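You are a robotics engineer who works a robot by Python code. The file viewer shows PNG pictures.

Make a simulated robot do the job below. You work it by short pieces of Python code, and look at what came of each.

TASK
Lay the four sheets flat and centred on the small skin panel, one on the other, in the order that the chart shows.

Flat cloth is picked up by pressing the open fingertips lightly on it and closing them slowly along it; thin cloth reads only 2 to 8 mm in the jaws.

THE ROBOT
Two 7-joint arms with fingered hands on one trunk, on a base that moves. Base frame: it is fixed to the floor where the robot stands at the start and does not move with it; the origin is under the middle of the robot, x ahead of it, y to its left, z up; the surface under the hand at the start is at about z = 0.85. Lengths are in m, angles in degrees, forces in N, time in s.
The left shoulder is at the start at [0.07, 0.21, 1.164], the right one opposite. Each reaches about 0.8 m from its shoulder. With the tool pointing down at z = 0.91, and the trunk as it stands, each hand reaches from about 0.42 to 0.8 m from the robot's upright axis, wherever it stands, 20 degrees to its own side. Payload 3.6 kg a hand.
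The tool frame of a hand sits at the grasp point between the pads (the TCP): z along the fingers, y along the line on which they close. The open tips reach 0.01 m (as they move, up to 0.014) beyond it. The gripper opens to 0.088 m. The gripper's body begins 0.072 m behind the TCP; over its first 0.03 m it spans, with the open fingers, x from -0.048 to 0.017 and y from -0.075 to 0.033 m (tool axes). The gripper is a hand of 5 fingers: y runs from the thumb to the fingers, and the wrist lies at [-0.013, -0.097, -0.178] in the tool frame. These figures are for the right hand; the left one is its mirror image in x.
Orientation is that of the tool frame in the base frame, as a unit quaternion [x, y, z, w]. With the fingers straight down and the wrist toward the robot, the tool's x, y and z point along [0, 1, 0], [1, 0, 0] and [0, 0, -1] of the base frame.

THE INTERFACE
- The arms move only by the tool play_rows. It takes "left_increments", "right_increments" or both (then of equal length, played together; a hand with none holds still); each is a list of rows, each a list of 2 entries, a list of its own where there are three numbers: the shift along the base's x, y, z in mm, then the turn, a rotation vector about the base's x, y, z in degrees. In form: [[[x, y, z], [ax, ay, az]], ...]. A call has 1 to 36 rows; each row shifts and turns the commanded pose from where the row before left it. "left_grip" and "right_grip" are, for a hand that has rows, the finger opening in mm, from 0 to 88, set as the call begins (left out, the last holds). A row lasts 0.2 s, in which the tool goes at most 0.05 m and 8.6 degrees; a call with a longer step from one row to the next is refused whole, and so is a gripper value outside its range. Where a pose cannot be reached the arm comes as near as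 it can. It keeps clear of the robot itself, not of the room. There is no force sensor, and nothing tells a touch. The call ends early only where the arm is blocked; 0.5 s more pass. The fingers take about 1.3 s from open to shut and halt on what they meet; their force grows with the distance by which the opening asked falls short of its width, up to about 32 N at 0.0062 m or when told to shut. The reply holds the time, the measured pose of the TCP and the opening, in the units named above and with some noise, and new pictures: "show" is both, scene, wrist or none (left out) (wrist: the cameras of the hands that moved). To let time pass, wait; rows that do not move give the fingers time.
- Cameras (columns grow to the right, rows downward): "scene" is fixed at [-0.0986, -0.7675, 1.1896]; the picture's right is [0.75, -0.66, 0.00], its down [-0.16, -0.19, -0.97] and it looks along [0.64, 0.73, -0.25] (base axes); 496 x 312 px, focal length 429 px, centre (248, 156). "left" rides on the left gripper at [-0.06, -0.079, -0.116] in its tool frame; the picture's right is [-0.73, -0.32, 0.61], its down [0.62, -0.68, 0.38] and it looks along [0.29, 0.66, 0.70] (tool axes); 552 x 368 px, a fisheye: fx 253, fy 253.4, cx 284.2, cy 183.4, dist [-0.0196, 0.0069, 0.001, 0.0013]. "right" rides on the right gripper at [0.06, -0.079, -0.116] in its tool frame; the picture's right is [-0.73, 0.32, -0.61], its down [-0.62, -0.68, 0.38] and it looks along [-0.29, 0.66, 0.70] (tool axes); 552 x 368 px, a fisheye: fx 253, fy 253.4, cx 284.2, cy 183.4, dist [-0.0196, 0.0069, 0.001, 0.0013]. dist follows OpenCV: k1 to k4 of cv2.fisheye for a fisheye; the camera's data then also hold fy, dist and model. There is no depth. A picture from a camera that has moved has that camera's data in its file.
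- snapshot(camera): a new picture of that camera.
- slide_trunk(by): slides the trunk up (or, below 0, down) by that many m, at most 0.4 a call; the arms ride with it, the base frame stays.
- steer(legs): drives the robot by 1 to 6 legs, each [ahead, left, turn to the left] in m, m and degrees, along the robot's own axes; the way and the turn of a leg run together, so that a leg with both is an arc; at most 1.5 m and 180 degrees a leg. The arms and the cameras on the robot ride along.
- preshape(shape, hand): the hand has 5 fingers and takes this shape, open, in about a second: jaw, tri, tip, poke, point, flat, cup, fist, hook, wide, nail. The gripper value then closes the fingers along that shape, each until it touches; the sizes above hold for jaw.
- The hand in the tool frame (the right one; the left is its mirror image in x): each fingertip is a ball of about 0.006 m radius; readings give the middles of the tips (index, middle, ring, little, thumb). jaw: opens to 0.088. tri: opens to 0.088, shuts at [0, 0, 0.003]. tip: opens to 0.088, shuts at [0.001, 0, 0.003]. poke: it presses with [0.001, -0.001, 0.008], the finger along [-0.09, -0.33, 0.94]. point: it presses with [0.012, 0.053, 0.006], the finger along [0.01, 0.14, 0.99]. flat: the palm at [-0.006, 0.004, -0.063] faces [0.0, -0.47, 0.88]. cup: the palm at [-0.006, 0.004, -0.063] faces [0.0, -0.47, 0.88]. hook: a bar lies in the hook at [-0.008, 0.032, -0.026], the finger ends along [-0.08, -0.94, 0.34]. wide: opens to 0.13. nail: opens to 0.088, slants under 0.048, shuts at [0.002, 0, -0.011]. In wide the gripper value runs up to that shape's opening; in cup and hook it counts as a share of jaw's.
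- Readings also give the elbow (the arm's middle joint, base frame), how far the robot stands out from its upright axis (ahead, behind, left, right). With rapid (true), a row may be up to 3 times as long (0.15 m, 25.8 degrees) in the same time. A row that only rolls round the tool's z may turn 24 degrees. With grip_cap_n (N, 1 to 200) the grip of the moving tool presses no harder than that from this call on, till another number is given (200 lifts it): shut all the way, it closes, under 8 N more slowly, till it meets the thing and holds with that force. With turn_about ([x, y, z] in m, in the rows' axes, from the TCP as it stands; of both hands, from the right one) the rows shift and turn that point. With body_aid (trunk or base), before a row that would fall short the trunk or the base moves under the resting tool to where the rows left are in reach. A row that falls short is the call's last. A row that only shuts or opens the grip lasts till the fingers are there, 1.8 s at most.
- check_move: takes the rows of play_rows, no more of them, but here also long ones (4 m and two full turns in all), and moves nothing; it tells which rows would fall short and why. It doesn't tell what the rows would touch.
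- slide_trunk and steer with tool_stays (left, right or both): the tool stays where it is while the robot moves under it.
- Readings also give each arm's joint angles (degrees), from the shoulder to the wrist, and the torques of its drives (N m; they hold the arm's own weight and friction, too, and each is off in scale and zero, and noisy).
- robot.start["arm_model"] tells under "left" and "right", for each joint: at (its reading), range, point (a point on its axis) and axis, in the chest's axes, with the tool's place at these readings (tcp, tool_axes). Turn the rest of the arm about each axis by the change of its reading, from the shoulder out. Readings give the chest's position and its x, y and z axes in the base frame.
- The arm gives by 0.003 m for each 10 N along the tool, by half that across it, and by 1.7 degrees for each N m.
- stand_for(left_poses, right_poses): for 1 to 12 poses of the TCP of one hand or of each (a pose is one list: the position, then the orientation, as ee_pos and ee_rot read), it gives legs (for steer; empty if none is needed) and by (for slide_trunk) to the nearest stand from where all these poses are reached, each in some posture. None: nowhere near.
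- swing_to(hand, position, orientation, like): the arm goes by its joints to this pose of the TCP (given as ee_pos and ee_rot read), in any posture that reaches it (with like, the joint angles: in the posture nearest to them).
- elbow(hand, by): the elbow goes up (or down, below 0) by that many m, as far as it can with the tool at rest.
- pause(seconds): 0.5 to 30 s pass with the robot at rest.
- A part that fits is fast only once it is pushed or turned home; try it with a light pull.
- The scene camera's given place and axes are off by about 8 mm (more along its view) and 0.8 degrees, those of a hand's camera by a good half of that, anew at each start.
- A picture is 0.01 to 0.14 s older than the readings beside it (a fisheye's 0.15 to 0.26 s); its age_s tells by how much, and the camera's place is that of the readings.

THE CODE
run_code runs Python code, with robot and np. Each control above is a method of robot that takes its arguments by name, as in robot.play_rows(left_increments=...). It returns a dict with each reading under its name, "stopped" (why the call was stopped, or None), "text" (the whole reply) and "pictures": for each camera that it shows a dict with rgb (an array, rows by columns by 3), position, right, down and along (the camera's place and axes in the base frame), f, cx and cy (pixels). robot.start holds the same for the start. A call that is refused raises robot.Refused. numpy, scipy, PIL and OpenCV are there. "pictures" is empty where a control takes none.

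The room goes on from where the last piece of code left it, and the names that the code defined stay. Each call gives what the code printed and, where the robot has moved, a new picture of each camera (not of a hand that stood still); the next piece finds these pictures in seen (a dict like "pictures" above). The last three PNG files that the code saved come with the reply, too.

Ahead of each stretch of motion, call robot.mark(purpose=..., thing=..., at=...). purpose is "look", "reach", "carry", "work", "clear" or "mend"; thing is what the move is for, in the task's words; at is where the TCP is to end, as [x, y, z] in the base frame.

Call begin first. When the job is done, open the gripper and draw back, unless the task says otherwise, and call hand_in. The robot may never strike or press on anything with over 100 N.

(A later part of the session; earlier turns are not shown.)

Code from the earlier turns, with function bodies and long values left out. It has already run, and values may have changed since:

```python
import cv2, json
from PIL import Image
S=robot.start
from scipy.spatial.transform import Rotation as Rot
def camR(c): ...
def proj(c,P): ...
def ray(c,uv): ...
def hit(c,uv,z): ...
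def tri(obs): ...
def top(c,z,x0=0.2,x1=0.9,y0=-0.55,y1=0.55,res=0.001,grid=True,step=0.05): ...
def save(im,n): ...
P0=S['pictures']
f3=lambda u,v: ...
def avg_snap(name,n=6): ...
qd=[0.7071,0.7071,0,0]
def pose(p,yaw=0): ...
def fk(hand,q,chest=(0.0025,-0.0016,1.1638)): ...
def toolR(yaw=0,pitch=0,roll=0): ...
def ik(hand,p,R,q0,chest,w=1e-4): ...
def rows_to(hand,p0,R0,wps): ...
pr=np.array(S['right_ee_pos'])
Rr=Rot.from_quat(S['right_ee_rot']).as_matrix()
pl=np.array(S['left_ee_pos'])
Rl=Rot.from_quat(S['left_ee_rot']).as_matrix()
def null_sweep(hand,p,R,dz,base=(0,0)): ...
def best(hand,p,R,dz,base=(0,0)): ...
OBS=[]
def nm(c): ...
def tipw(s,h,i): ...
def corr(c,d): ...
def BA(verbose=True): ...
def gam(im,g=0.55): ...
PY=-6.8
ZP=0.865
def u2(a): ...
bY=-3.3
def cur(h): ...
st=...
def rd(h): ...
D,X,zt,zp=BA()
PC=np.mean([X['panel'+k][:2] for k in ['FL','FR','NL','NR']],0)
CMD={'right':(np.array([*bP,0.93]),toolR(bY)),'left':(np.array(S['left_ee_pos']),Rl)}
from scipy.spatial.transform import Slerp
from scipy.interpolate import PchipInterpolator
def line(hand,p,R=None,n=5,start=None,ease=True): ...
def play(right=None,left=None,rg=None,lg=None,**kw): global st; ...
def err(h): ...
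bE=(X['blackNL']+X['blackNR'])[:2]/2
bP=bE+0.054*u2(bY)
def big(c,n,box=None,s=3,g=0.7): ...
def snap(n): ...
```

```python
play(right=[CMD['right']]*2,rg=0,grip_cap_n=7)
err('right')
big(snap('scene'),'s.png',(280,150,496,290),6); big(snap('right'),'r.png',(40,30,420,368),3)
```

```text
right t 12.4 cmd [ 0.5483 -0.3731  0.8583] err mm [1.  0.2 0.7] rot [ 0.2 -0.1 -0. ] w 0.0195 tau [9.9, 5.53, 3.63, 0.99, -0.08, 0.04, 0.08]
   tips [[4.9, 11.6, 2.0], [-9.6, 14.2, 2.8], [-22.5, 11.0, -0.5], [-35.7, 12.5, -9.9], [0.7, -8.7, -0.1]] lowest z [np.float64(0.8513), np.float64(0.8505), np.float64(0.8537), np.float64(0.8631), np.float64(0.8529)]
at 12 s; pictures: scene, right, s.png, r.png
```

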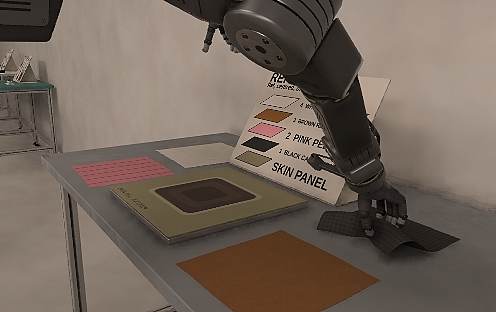

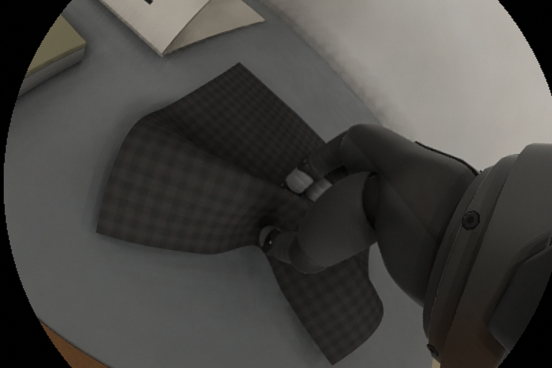

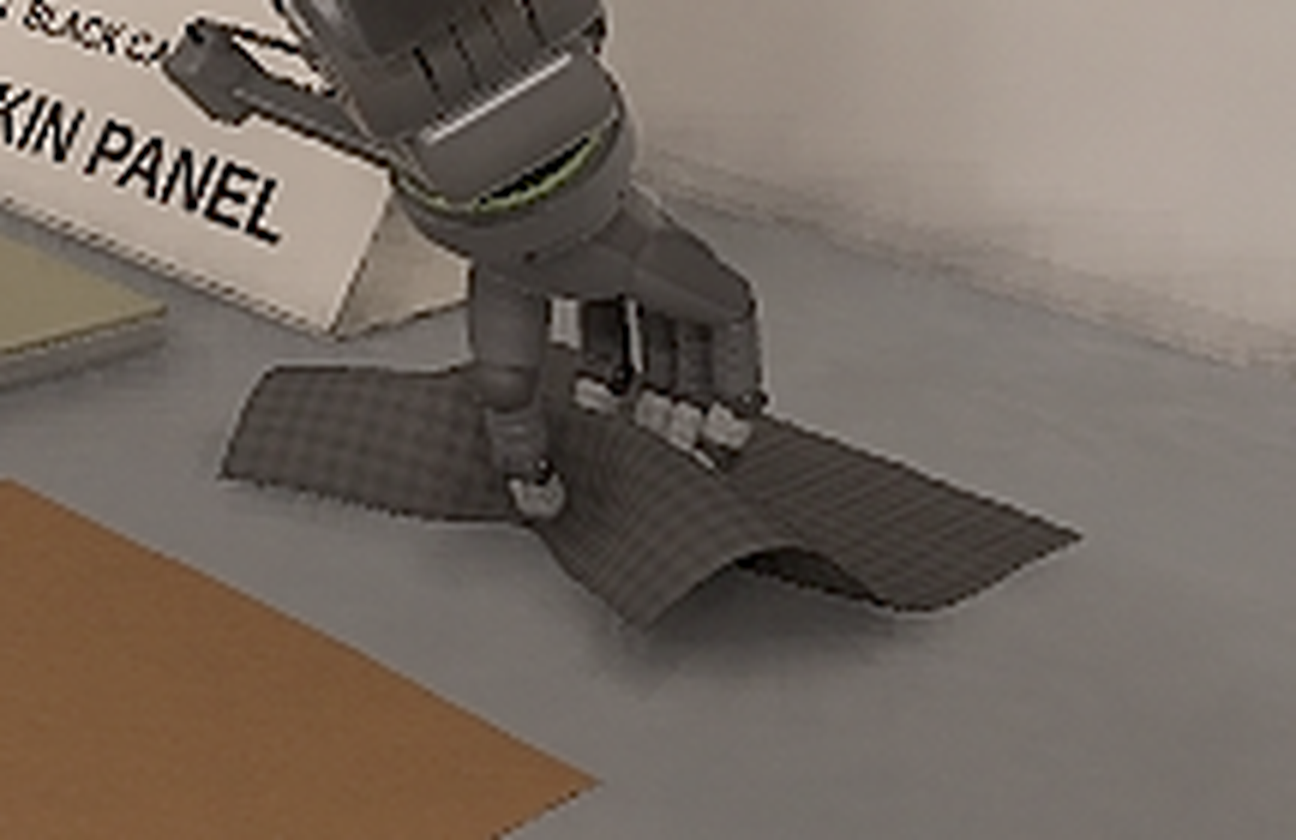

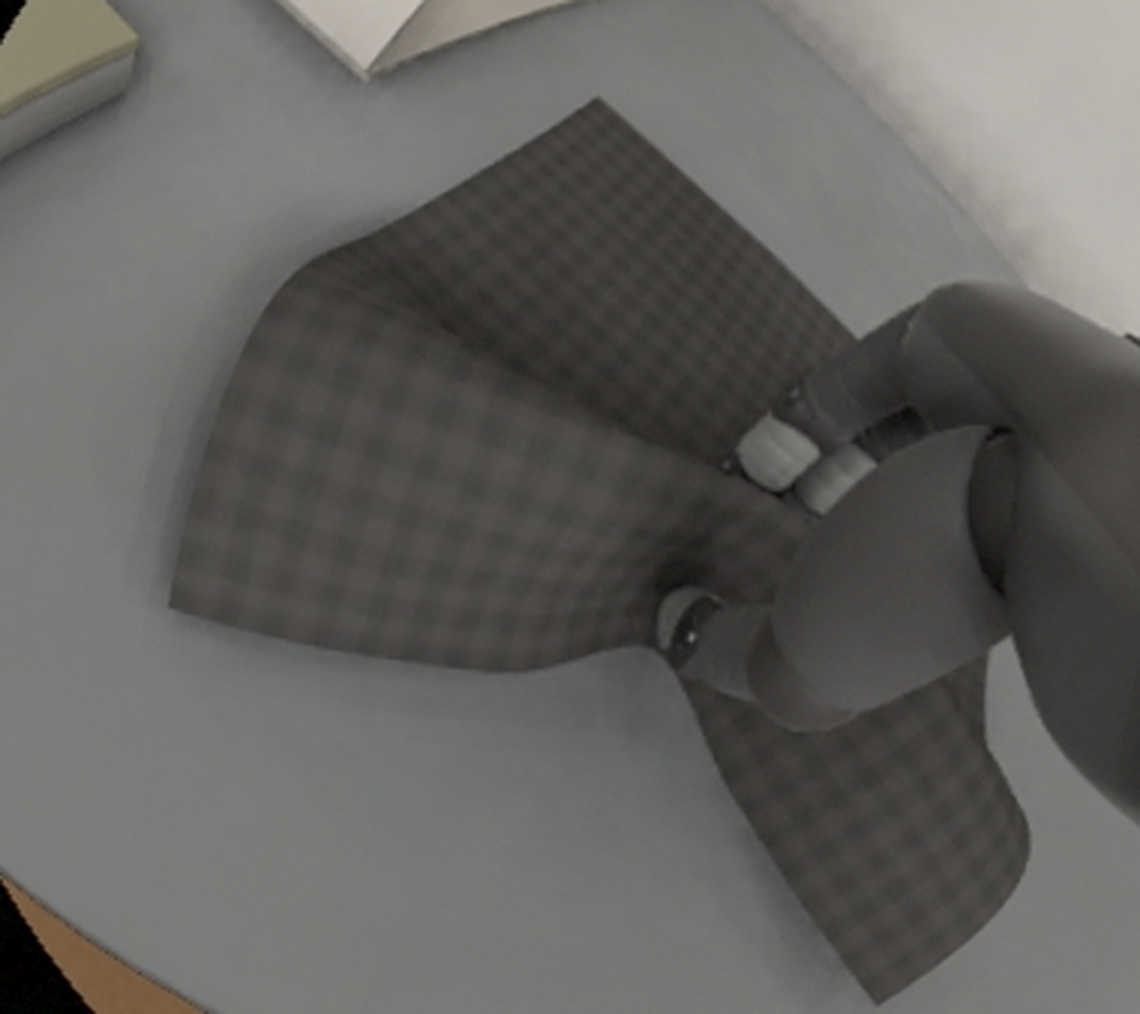

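```python
play(right=[CMD['right']]*2,rg=0,grip_cap_n=20)
err('right')
big(snap('scene'),'s.png',(280,150,496,290),6); big(snap('right'),'r.png',(40,30,420,368),3)
```

```text
right t 13.4 cmd [ 0.5483 -0.3731  0.8583] err mm [-0.8 -1.   1.1] rot [ 0.2 -0.1 -0.2] w 0.0078 tau [9.59, 5.21, 3.49, 1.13, 0.0, 0.16, 0.09]
   tips [[5.9, 8.9, 3.3], [-9.5, 7.4, 1.7], [-23.1, 5.4, 0.7], [-37.1, 7.6, -9.2], [1.5, -1.8, -1.9]] lowest z [np.float64(0.8503), np.float64(0.8518), np.float64(0.8527), np.float64(0.8626), np.float64(0.8553)]
at 14 s; pictures: scene, right, s.png, r.png
```

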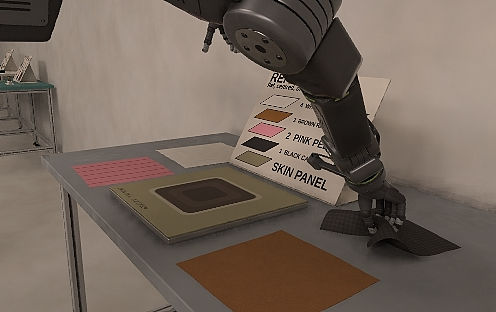

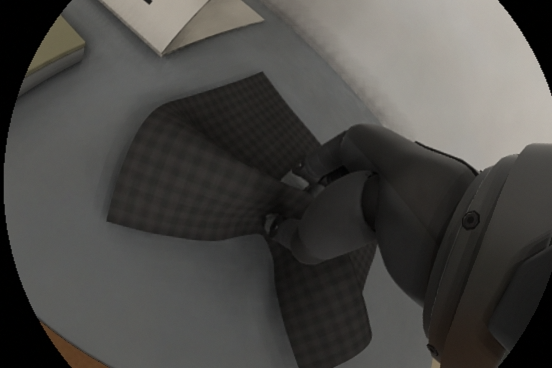

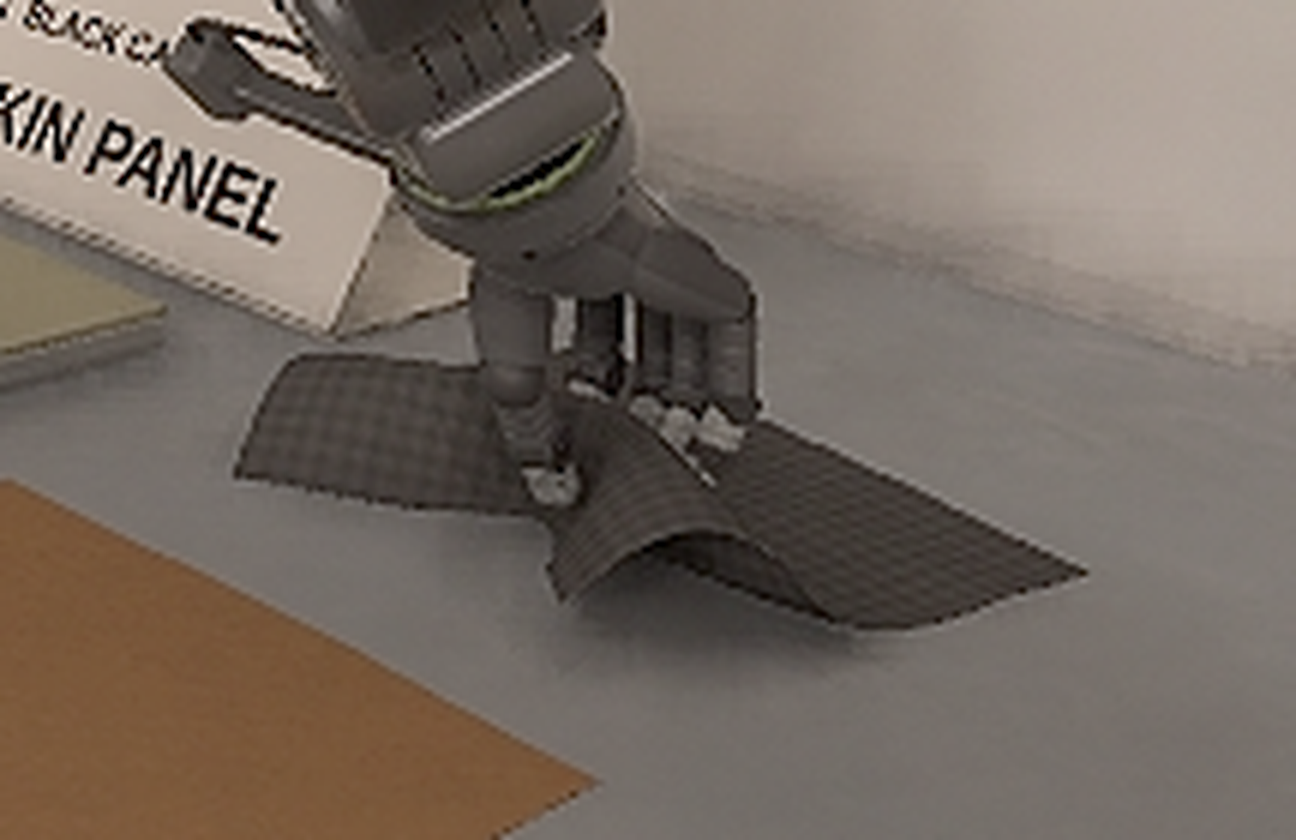

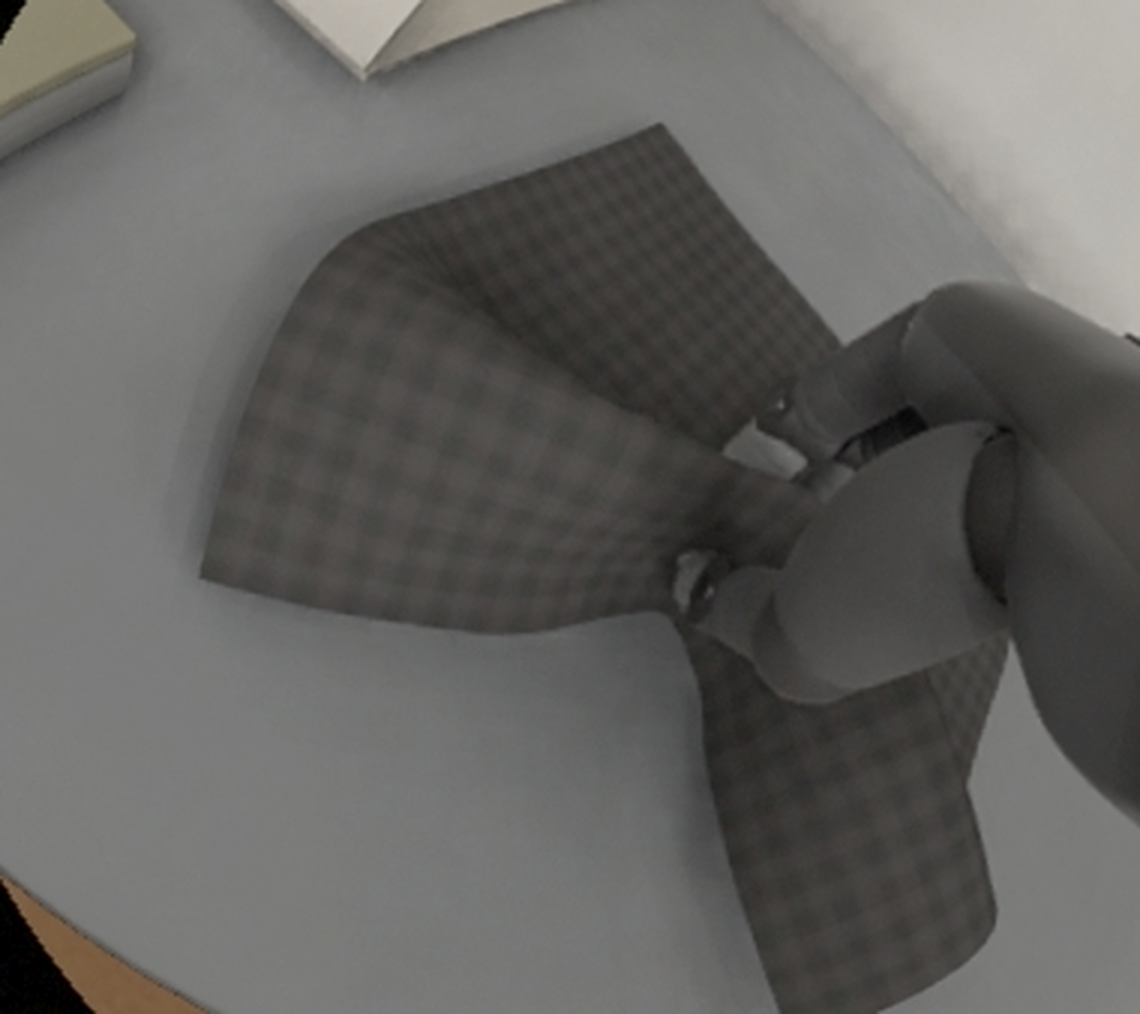

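```python
robot.mark(purpose='carry',thing='black carbon patch',at=[0.42,-0.09,0.874])
play(right=line('right',[*bP,0.97],n=9))
err('right')
big(snap('scene'),'s.png',(280,100,496,290),5); big(snap('right'),'r.png',None,2)
```

```text
right t 16.2 cmd [ 0.5483 -0.3731  0.97  ] err mm [-0.3  0.3  0.2] rot [0.1 0.1 0.1] w 0.0015 tau [10.54, 5.18, 5.58, 1.03, -0.17, 0.24, 0.08]
   tips [[3.7, 7.0, 4.3], [-10.5, 6.8, 4.4], [-22.5, 0.8, 0.8], [-35.2, 2.8, -10.8], [-1.5, 0.0, -0.6]] lowest z [np.float64(0.96), np.float64(0.9599), np.float64(0.9634), np.float64(0.975), np.float64(0.9648)]
at 17 s; pictures: scene, right, s.png, r.png
```

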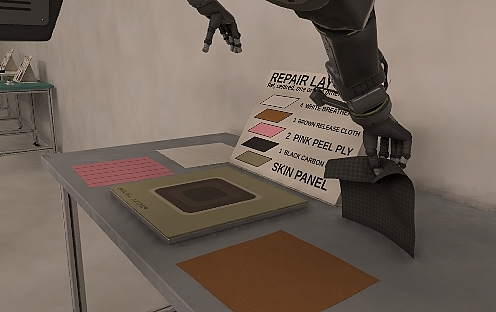

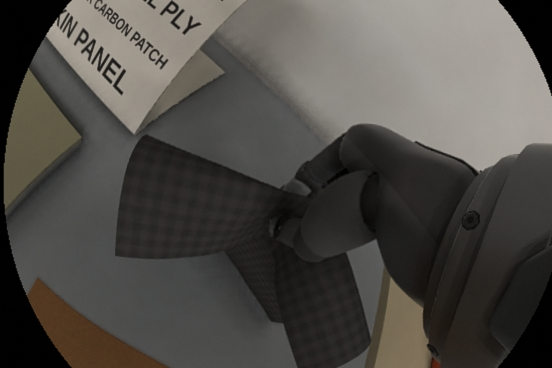

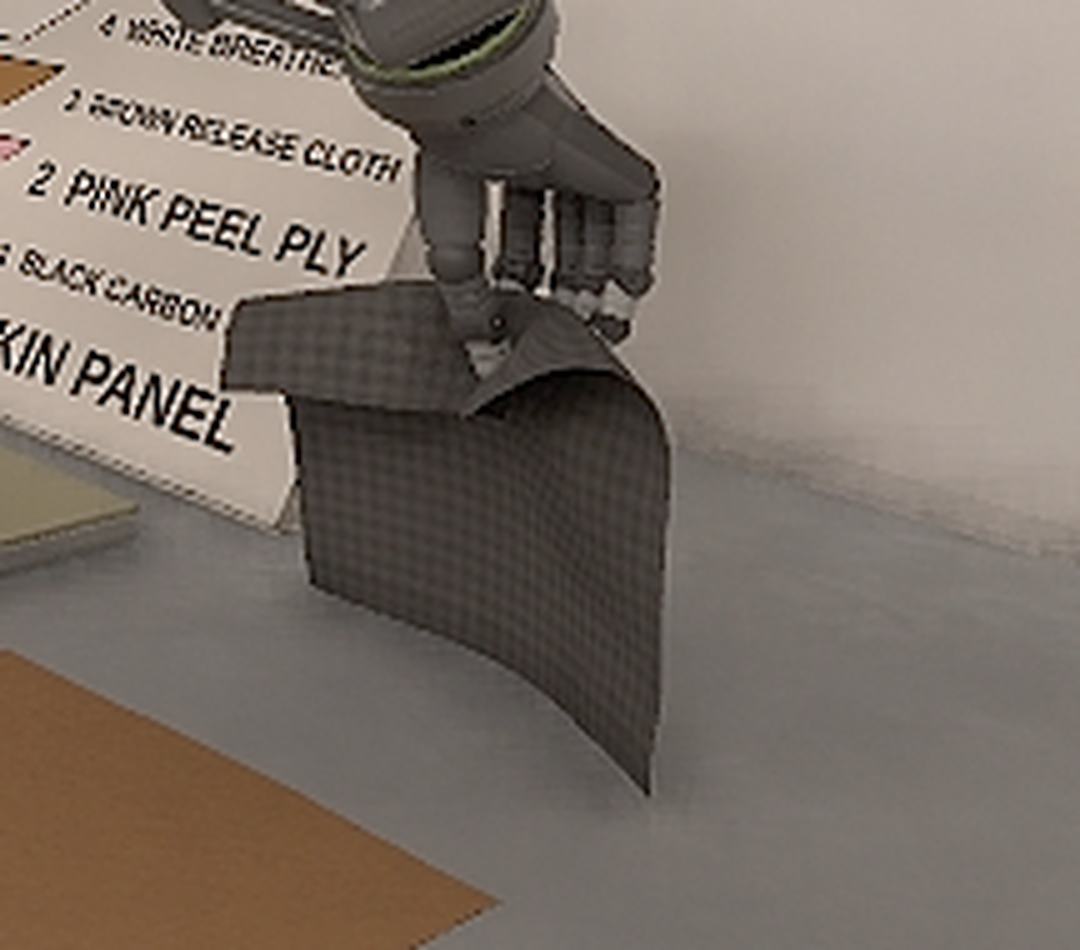

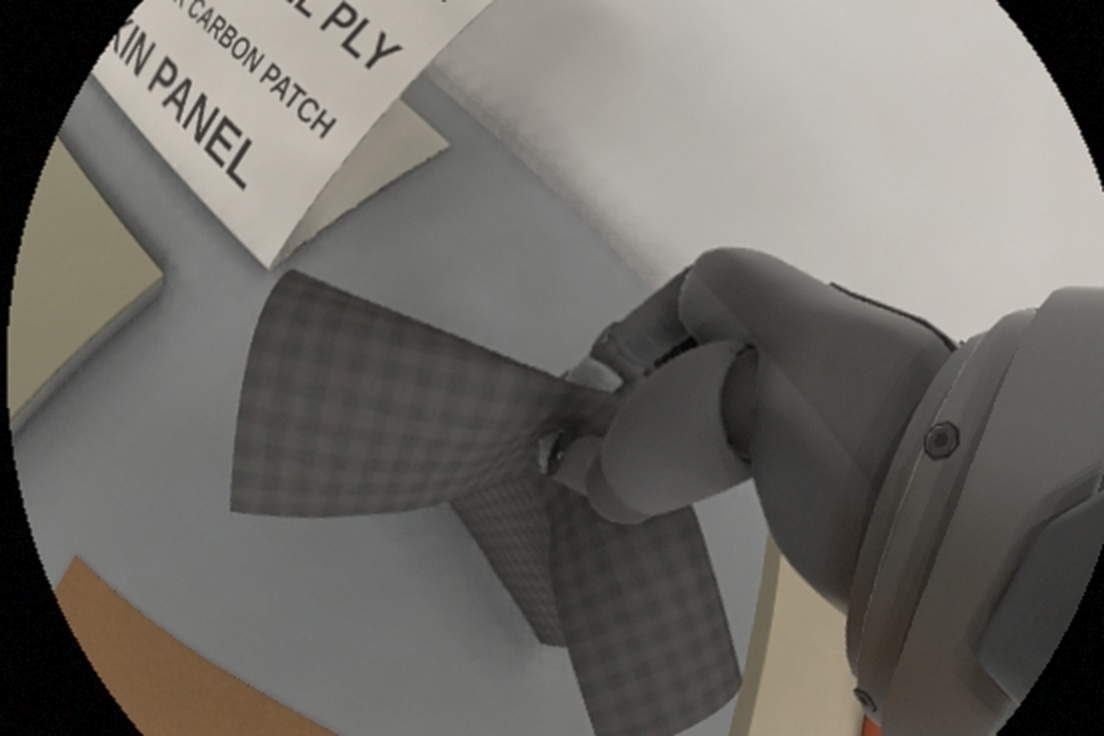

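```python
cs=corr(snap('scene'),D[0]); cr=corr(snap('right'),D[2])
p,R=cur('right')
def s5(u,v,box,s): return np.array([box[0]+(u+0.5)/s-0.5,box[1]+(v+0.5)/s-0.5])
box=(280,100)
for nme,uv in [('BL',s5(312,583,box,5)),('BR',s5(650,797,box,5))]:
    print(nme)
    for z in [0.85,0.86,0.87,0.88,0.89]:
        P=hit(cs,uv,z); print('  ',z,P.round(3),(R.T@(P-p)).round(3),proj(cr,P).round()*2)
P,e=tri([(cs,s5(222,388,box,5)),(cr,s5(231,511,(0,0),2))]); print('flapL',R.T@(P-p),e)
def camat(hand,p,R):
    c=dict(P0[hand]); p0,R0=(pl,Rl) if hand=='left' else (pr,Rr)
    T=R@R0.T
    c['position']=np.array(p)+T@(P0[hand]['position']-p0)
    for k in ['right','down','along']: c[k]=T@P0[hand][k]
    return c
sq=np.array([[*(PC+a*0.11*u2(PY)+b*0.11*u2(PY+90)),ZP] for a,b in [(1,1),(1,-1),(-1,-1),(-1,1)]])
for yaw in [-60,-75,-99]:
    print(yaw,proj(camat('left',[0.42,0.33,1.06],toolR(yaw)),sq).round().tolist())
```

```text
BL
   0.85 [ 0.583 -0.281  0.85 ] [0.093 0.028 0.121] [288. 358.]
   0.86 [ 0.563 -0.296  0.86 ] [0.078 0.008 0.111] [292. 398.]
   0.87 [ 0.543 -0.31   0.87 ] [ 0.062 -0.011  0.1  ] [298. 444.]
   0.88 [ 0.522 -0.324  0.88 ] [ 0.047 -0.03   0.09 ] [306. 496.]
   0.89 [ 0.502 -0.338  0.89 ] [ 0.032 -0.049  0.079] [318. 556.]
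BR
   0.85 [ 0.52  -0.461  0.85 ] [-0.09  -0.025  0.12 ] [526. 638.]
   0.86 [ 0.502 -0.47   0.86 ] [-0.1   -0.042  0.109] [540. 674.]
   0.87 [ 0.484 -0.479  0.87 ] [-0.11  -0.06   0.099] [554. 712.]
   0.88 [ 0.465 -0.488  0.88 ] [-0.12  -0.078  0.089] [570. 750.]
   0.89 [ 0.447 -0.497  0.89 ] [-0.13  -0.095  0.078] [586. 790.]
flapL [ 0.06504849 -0.06329291  0.01222359] [array([-0., -0.]), array([ 0., -0.])]
-60 [[306.0, 126.0], [318.0, 54.0], [404.0, 25.0], [422.0, 100.0]]
-75 [[278.0, 153.0], [277.0, 84.0], [354.0, 41.0], [383.0, 104.0]]
-99 [[245.0, 206.0], [225.0, 144.0], [285.0, 83.0], [329.0, 127.0]]
at 17 s; pictures: none, as the robot has not moved
```

```python
def spline(hand,wps,n,ease=True):
    # wps: list of (p, yaw, pitch[tool tilt]) ; smooth path through them from the commanded pose
    p0,R0=CMD[hand]
    e0=(Rot.from_matrix(R0)*Rot.from_quat(qd).inv()).as_euler('ZYX',degrees=True)
    K=np.array([np.r_[p0,e0]]+[np.r_[w[0],w[1],(w[2] if len(w)>2 else 0),(w[3] if len(w)>3 else 0)] for w in wps])
    d=np.diff(K,axis=0); s=np.r_[0,np.cumsum(np.sqrt((d[:,:3]**2).sum(1)+((d[:,3:]*0.004)**2).sum(1))+1e-6)]
    f=PchipInterpolator(s/s[-1],K) if len(K)>2 else (lambda t:K[0]+(K[1]-K[0])*t)
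    ts=np.arange(1,n+1)/n
    if ease: ts=0.4*ts+0.6*(1-np.cos(np.pi*ts))/2
    return [(f(t)[:3],toolR(*f(t)[3:])) for t in ts]
def maxstep(hand,w):
    r=np.array(rows_to(hand,*CMD[hand],w)); return np.linalg.norm(r[:,0],axis=1).max().round(1),np.linalg.norm(r[:,1],axis=1).max().round(1)
U=u2(PY+90); V=u2(PY)
wr=spline('right',[([0.54,-0.36,1.01],0,-1),([0.46,-0.16,1.025],45,0),([*(PC+0.115*U),1.015],88,0)],22)
wl=spline('left',[([0.42,0.33,1.07],-65)],16)
print(maxstep('right',wr),maxstep('left',wl))
chk=robot.check_move(right_increments=rows_to('right',*CMD['right'],wr),left_increments=rows_to('left',*CMD['left'],wl+[wl[-1]]*6)); print(chk['text'])
if 'every row is in reach' in chk['text'] and 'fall short' not in chk['text']:
    play(right=wr,left=wl); err('right'); err('left')
    big(snap('scene'),'s.png',(90,60,340,260),5); big(snap('right'),'r.png',None,2); big(snap('left'),'l.png',None,2)
```

```text
(np.float64(32.6), np.float64(6.7)) (np.float64(25.2), np.float64(5.4))
every row is in reach
left fingertips at the last pose, as now bent (base frame): [[0.435, 0.285, 1.069], [0.448, 0.29, 1.068], [0.461, 0.296, 1.071], [0.472, 0.303, 1.087], [0.398, 0.377, 1.07]]
right fingertips at the last pose, as now bent (base frame): [[0.435, 0.092, 1.011], [0.449, 0.092, 1.011], [0.462, 0.085, 1.014], [0.474, 0.087, 1.025], [0.441, 0.085, 1.016]]
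right t 22.7 cmd [0.4393 0.0852 1.015 ] err mm [ 0.1 -1.1 -0.5] rot [-0.  -0.1 -0.1] w 0.0011 tau [13.03, -0.44, 5.74, 1.46, 0.13, 0.45, 0.08]
   tips [[4.1, 5.5, 2.0], [-10.1, 8.2, 4.7], [-22.5, 0.8, 0.8], [-35.2, 2.8, -10.8], [-3.3, 0.2, -1.2]] lowest z [np.float64(1.0065), np.float64(1.0038), np.float64(1.0077), np.float64(1.0194), np.float64(1.0097)]
left t 22.7 cmd [0.42 0.33 1.07] err mm [-0.3  1.7  0.4] rot [-0.   0.2  0.1] w 0.0877 tau [8.11, -0.96, 3.68, 1.95, 0.44, 0.15, 0.06]
   tips [[-5.0, 49.0, 2.5], [8.7, 49.9, 3.1], [23.6, 50.0, -0.3], [36.5, 48.7, -15.8], [0.3, -49.8, 1.0]] lowest z [np.float64(1.0619), np.float64(1.0612), np.float64(1.0646), np.float64(1.08), np.float64(1.0634)]
at 23 s; pictures: scene, right, left, s.png, r.png, l.png
```

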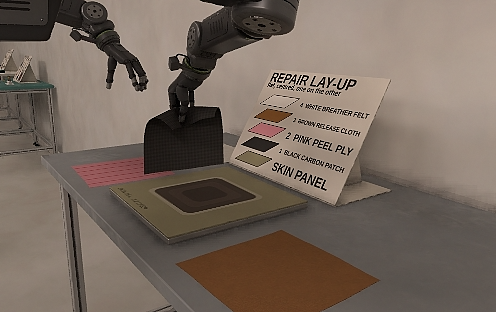

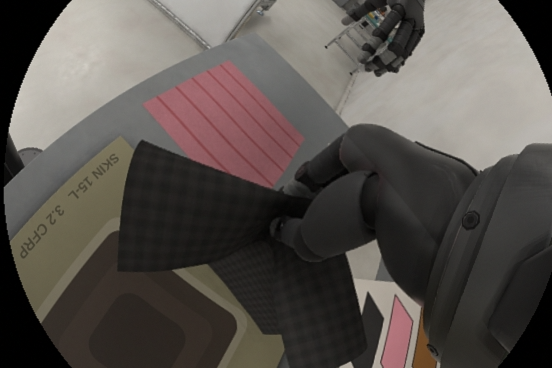

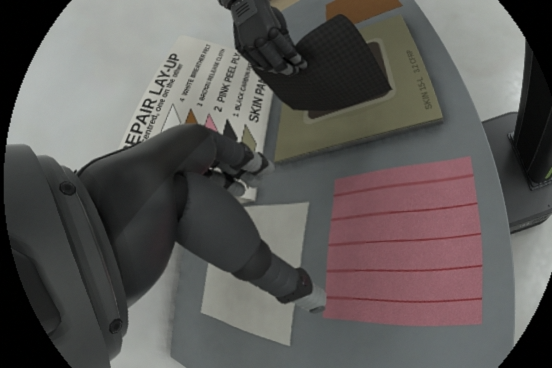

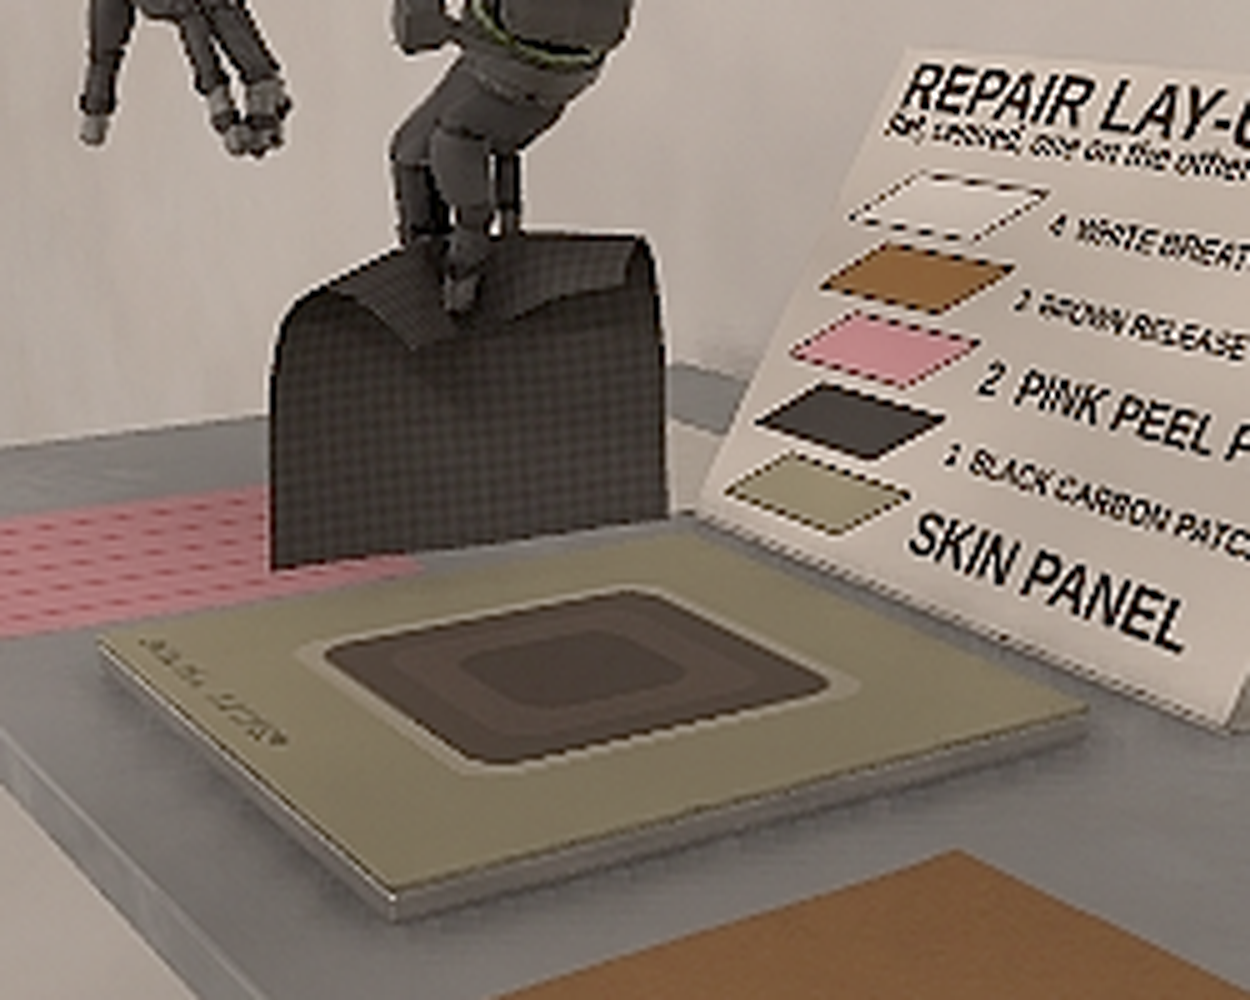

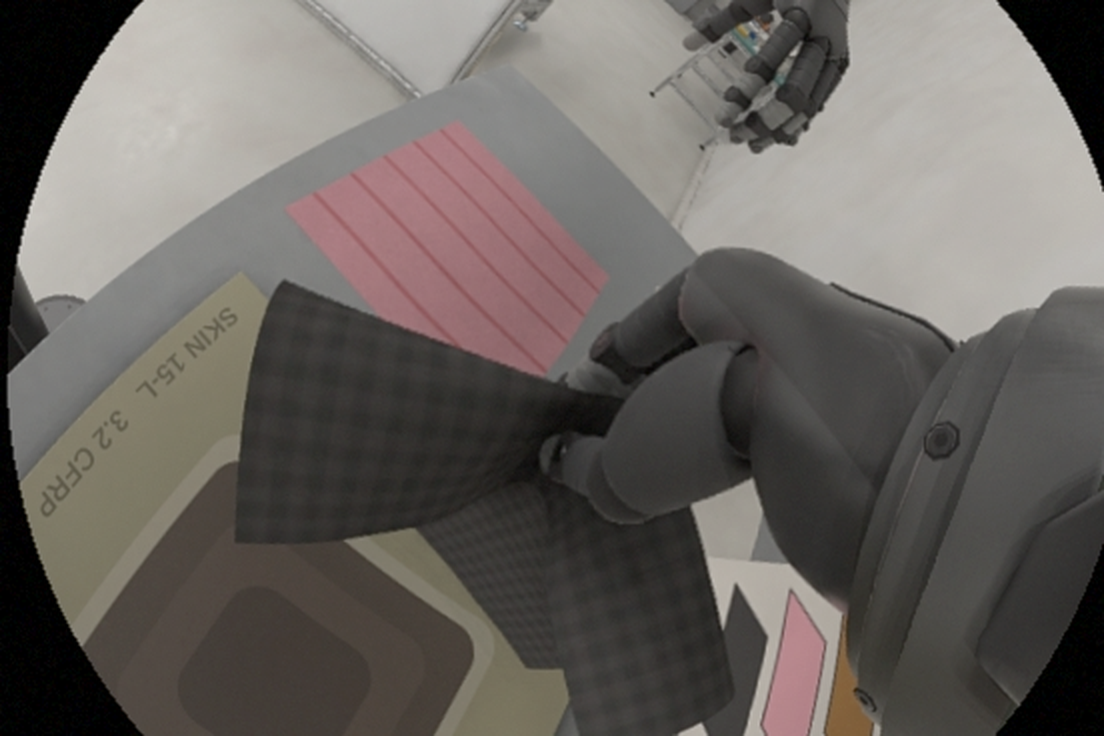

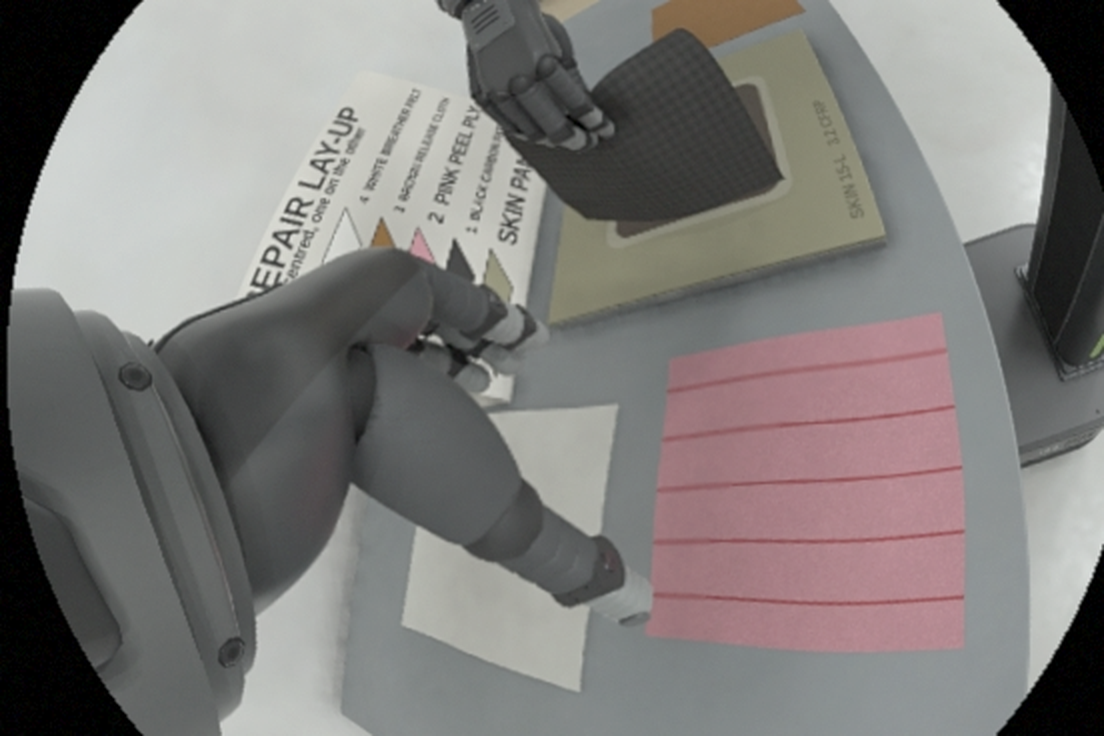

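```python
c2s,c2r,c2l=snap('scene'),snap('right'),snap('left')
f2=lambda u,v:s5(u,v,(0,0),2)
for k,uv in {'pinkNR':f2(941,313),'pinkNL':f2(964,648),'pinkFR':f2(669,360),'pinkFL':f2(646,636),'whiteNR':f2(618,404),'whiteNL':f2(580,691),'whiteFL':f2(402,623),'panelNL':f2(885,238),'panelNR':f2(804,31),'brownNL':f2(805,10)}.items(): OBS.append(('left',c2l,k,uv))
for k,uv in {'pinkNR':f2(286,209),'pinkNL':f2(457,121),'pinkFL':f2(609,278),'panelNL':f2(242,271)}.items(): OBS.append(('right',c2r,k,uv))
OBS[:]=[o for o in OBS if not(o[0]=='scene' and o[2]=='panelFL')]
D,X,zt,zp=BA()
cs,cr,cl=corr(c2s,D[0]),corr(c2r,D[2]),corr(c2l,D[1])
PC=np.mean([X['panel'+k][:2] for k in ['FL','FR','NL','NR']],0); print('PC',PC)
p,R=cur('right'); box=(90,60)
def rel(P): return np.array([(P[:2]-PC)@V,(P[:2]-PC)@U,P[2]]).round(4)
for n,o in {'BL':[(cs,s5(272,571,box,5)),(cl,f2(783,178))],'BR':[(cs,s5(668,516,box,5)),(cr,f2(528,668))],'BR2':[(cs,s5(668,516,box,5)),(cl,f2(586,217))],'flapL':[(cs,s5(412,351,box,5)),(cr,f2(235,541))]}.items():
    P,e=tri(o); print(n,rel(P),(R.T@(P-p)).round(3),e)
print('tcp',rel(p))
```

```text
cost 31.996896628000943 zt,zp [0.8519217  0.86558119]
[[-2.74  2.95 11.86  0.24 -0.1   0.33]
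 [ 1.21  5.01 -0.54  0.1  -0.63 -0.  ]
 [ 1.59  2.25 -2.99  0.16 -0.79  0.35]]
blackFL [ 0.695  -0.283   0.8516] [[0.6, -0.5], [-0.0, 0.2], [-0.3, -0.0]]
blackFR [ 0.6834 -0.48    0.8512] [[0.1, -0.5], [-0.1, 0.2]]
blackNL [ 0.4965 -0.2706  0.8518] [[-0.3, -0.1], [-0.1, 0.3], [0.2, -0.1]]
blackNR [ 0.4847 -0.4692  0.8522] [[-0.2, 0.1], [0.3, 0.5], [-0.1, -0.3]]
brownFL [ 0.4394 -0.2481  0.8521] [[-0.2, 0.2], [0.4, -0.0], [-0.1, -0.0]]
brownFR [ 0.422  -0.4664  0.8518] [[-0.3, 0.1], [0.4, -0.1]]
brownNL [ 0.2216 -0.2312  0.8527] [[0.2, 0.1], [0.5, 0.3]]
chartBL [0.657  0.177  0.8546] [[-0.4, 0.0], [0.4, -0.1], [0.1, 0.1]]
chartBR [ 0.6095 -0.24    0.8551] [[0.0, 0.5], [-0.0, 0.3], [0.2, -0.0], [0.0, -0.4]]
chartTR [ 0.764  -0.2532  1.1128] [[0.1, -0.1], [-0.1, 0.0]]
panelFL [0.6004 0.1112 0.8654] [[0.1, -0.6], [-0.1, -0.0]]
panelFR [ 0.5626 -0.2045  0.8658] [[-0.2, 0.3], [0.0, -0.2], [-0.3, -0.3], [-0.2, 0.3]]
panelNL [0.2848 0.1497 0.8659] [[-0.1, 0.7], [0.5, -0.3], [0.3, 0.4]]
panelNR [ 0.2466 -0.1663  0.8651] [[-0.3, -0.4], [-0.5, -0.5]]
pinkFL [0.5124 0.3974 0.8514] [[-1.2, -0.2], [-0.2, 0.1], [-0.3, -0.2], [-0.1, 0.2]]
pinkFR [0.4805 0.1832 0.8519] [[0.5, -0.1], [-0.4, -0.2], [0.6, -0.2]]
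pinkNL [0.2966 0.4299 0.8517] [[0.2, 0.4], [-0.1, -0.1], [0.2, -0.6]]
pinkNR [0.266  0.2154 0.8519] [[0.1, -0.4], [-0.4, 0.5], [-0.7, -0.2]]
whiteFL [0.8056 0.4025 0.8517] [[-0.1, -0.2], [-0.0, -0.0]]
whiteNL [0.5691 0.4439 0.8523] [[-0.1, 0.2], [0.5, 0.1], [-0.3, 0.2]]
whiteNR [0.531  0.2104 0.8528] [[0.9, -0.0], [0.3, 0.2], [0.2, 0.4]]
PC [ 0.42360535 -0.02746819]
BL [-0.0937  0.107   0.9004] [0.097 0.002 0.114] [array([ 0.3, -0.1]), array([0.4, 0.1])]
BR [0.0965 0.0782 0.9034] [-0.091 -0.042  0.111] [array([-0.1,  0. ]), array([0.1, 0.1])]
BR2 [0.0954 0.0765 0.9037] [-0.089 -0.044  0.111] [array([-0.1,  0.1]), array([-0.2, -0.1])]
flapL [-0.0537  0.0375  1.0082] [ 0.062 -0.07   0.006] [array([-0.1, -0. ]), array([0.2, 0.4])]
tcp [0.0025 0.1127 1.0145]
at 23 s; pictures: none, as the robot has not moved
```

```python
def W(v,u,z): return [*(PC+v*V+u*U),z]
wr=spline('right',[(W(0.002,0.124,0.980),94,0)],4)
tmp=dict(CMD); CMD['right']=wr[-1]
wr+=spline('right',[(W(0.002,0.075,0.971),94,0),(W(0.002,0.04,0.954),94,0),(W(0.002,0.013,0.927),94,0),(W(0.002,-0.008,0.890),94,0)],14)
CMD.update(tmp)
print(maxstep('right',wr))
play(right=wr); err('right')
def views(z=None,hands=('right','left')):
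    global cs,cr,cl
    cs,cr,cl=corr(snap('scene'),D[0]),corr(snap('right'),D[2]),corr(snap('left'),D[1])
    z=z or zp
    return [ptop(c,z) for c in (cs,cr,cl)]
def ptop(c,z,half=0.19,res=0.0007,marks=(0.10,)):
    # panel-aligned top view: up = +V (ahead), left = +U
    a=np.arange(half,-half,-res); A,B=np.meshgrid(a,a,indexing='ij')
    P=np.concatenate([PC+A[...,None]*V+B[...,None]*U,np.full(A.shape+(1,),z)],-1)
    uv=proj(c,P).astype(np.float32)
    im=gam(cv2.remap(np.ascontiguousarray(c['rgb']),uv[...,0],uv[...,1],cv2.INTER_CUBIC),0.7)
    px=lambda t:int(round((half-t)/res))
    for m in marks: cv2.rectangle(im,(px(m),px(m)),(px(-m),px(-m)),(0,255,255),1)
    cv2.drawMarker(im,(px(0),px(0)),(0,255,255),cv2.MARKER_CROSS,12)
    return im
save(np.hstack(views()),'z.png'); big(cs,'s.png',(90,100,340,260),5)
```

```text
(np.float64(16.3), np.float64(1.9))
right t 26.7 cmd [ 0.4246 -0.0356  0.89  ] err mm [-0.1 -0.4  0.7] rot [-0.1  0.2 -0.1] w 0.0011 tau [11.61, 0.15, 4.83, 1.91, 0.14, 0.31, 0.04]
   tips [[4.1, 5.5, 2.0], [-10.1, 8.2, 4.7], [-22.5, 0.8, 0.8], [-35.2, 2.8, -10.8], [-3.3, 0.2, -1.2]] lowest z [np.float64(0.8827), np.float64(0.8799), np.float64(0.8838), np.float64(0.8954), np.float64(0.8859)]
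at 27 s; pictures: scene, right, z.png, s.png
```

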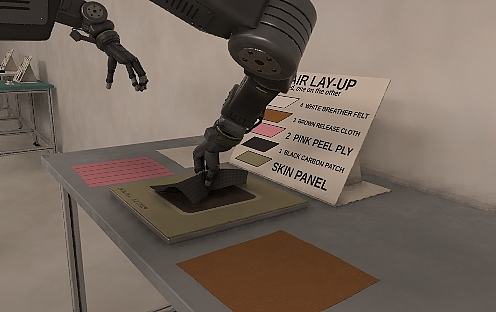

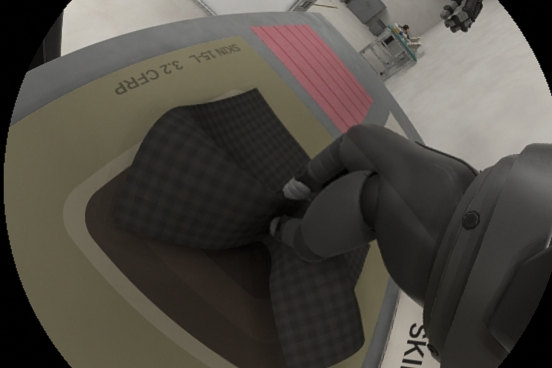

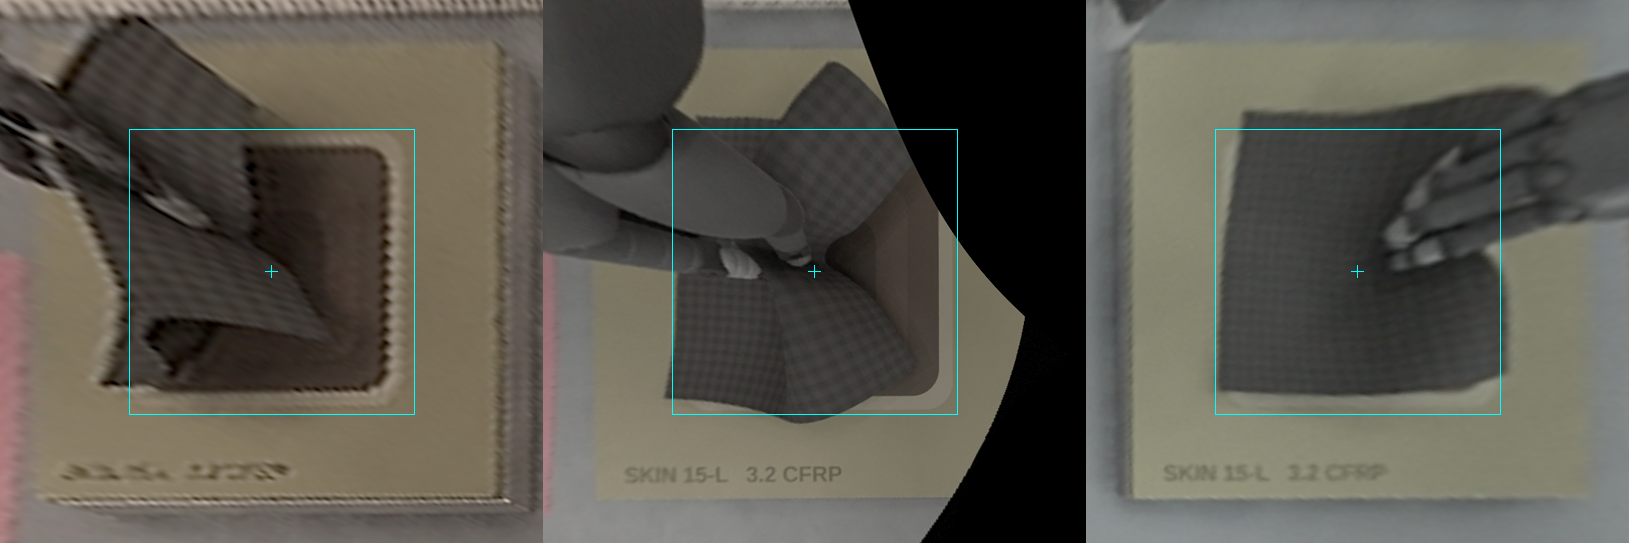

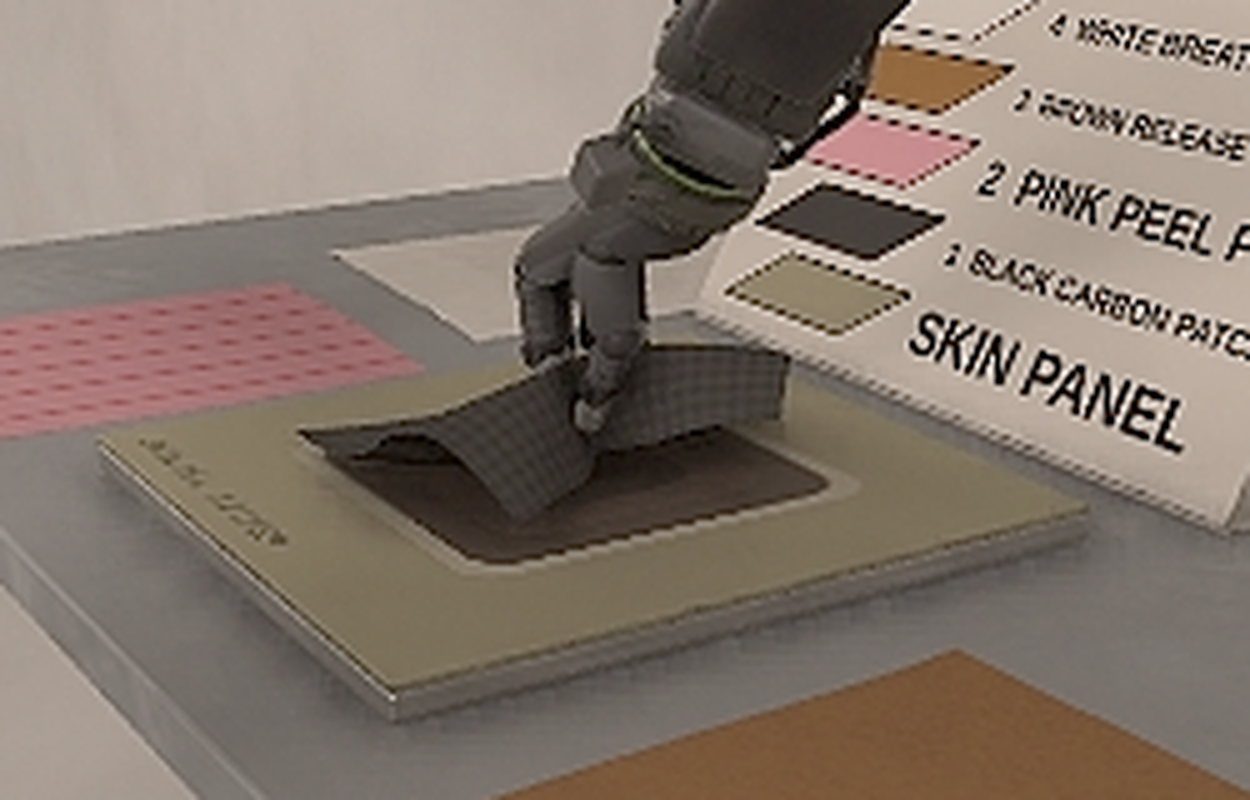

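```python
play(right=spline('right',[(W(-0.002,-0.008,0.878),98,0)],3)); err('right')
a=views()
robot.mark(purpose='clear',thing='black carbon patch',at=W(-0.002,-0.045,0.881))
play(right=spline('right',[(W(-0.002,-0.044,0.880),90,0)],6,ease=False),rg=72); err('right')
b=views()
save(np.vstack([np.hstack(a),np.hstack(b)]),'z.png'); big(cs,'s.png',(90,100,340,260),5)
```

```text
right t 27.6 cmd [ 0.4207 -0.0352  0.878 ] err mm [-0.8 -0.2  1.9] rot [0.1 0.1 0. ] w 0.0011 tau [11.25, 0.41, 4.77, 2.22, 0.28, 0.12, 0.06]
   tips [[4.1, 5.5, 2.0], [-10.1, 8.2, 4.7], [-22.5, 0.8, 0.8], [-35.2, 2.8, -10.8], [-3.3, 0.2, -1.2]] lowest z [np.float64(0.8719), np.float64(0.8692), np.float64(0.8731), np.float64(0.8846), np.float64(0.8751)]
right t 29.3 cmd [ 0.4164 -0.0709  0.88  ] err mm [ 0.2 -0.1 -0.8] rot [-0.1  0.3  0.2] w 0.0708 tau [11.98, 2.02, 4.62, 2.56, 0.15, 0.31, 0.09]
   tips [[5.2, 42.2, 3.7], [-9.0, 41.9, 2.4], [-22.9, 41.8, 0.9], [-36.0, 39.3, -11.6], [-0.3, -43.1, 1.9]] lowest z [np.float64(0.8694), np.float64(0.8707), np.float64(0.8721), np.float64(0.8845), np.float64(0.8714)]
at 29 s; pictures: scene, right, z.png, s.png
```

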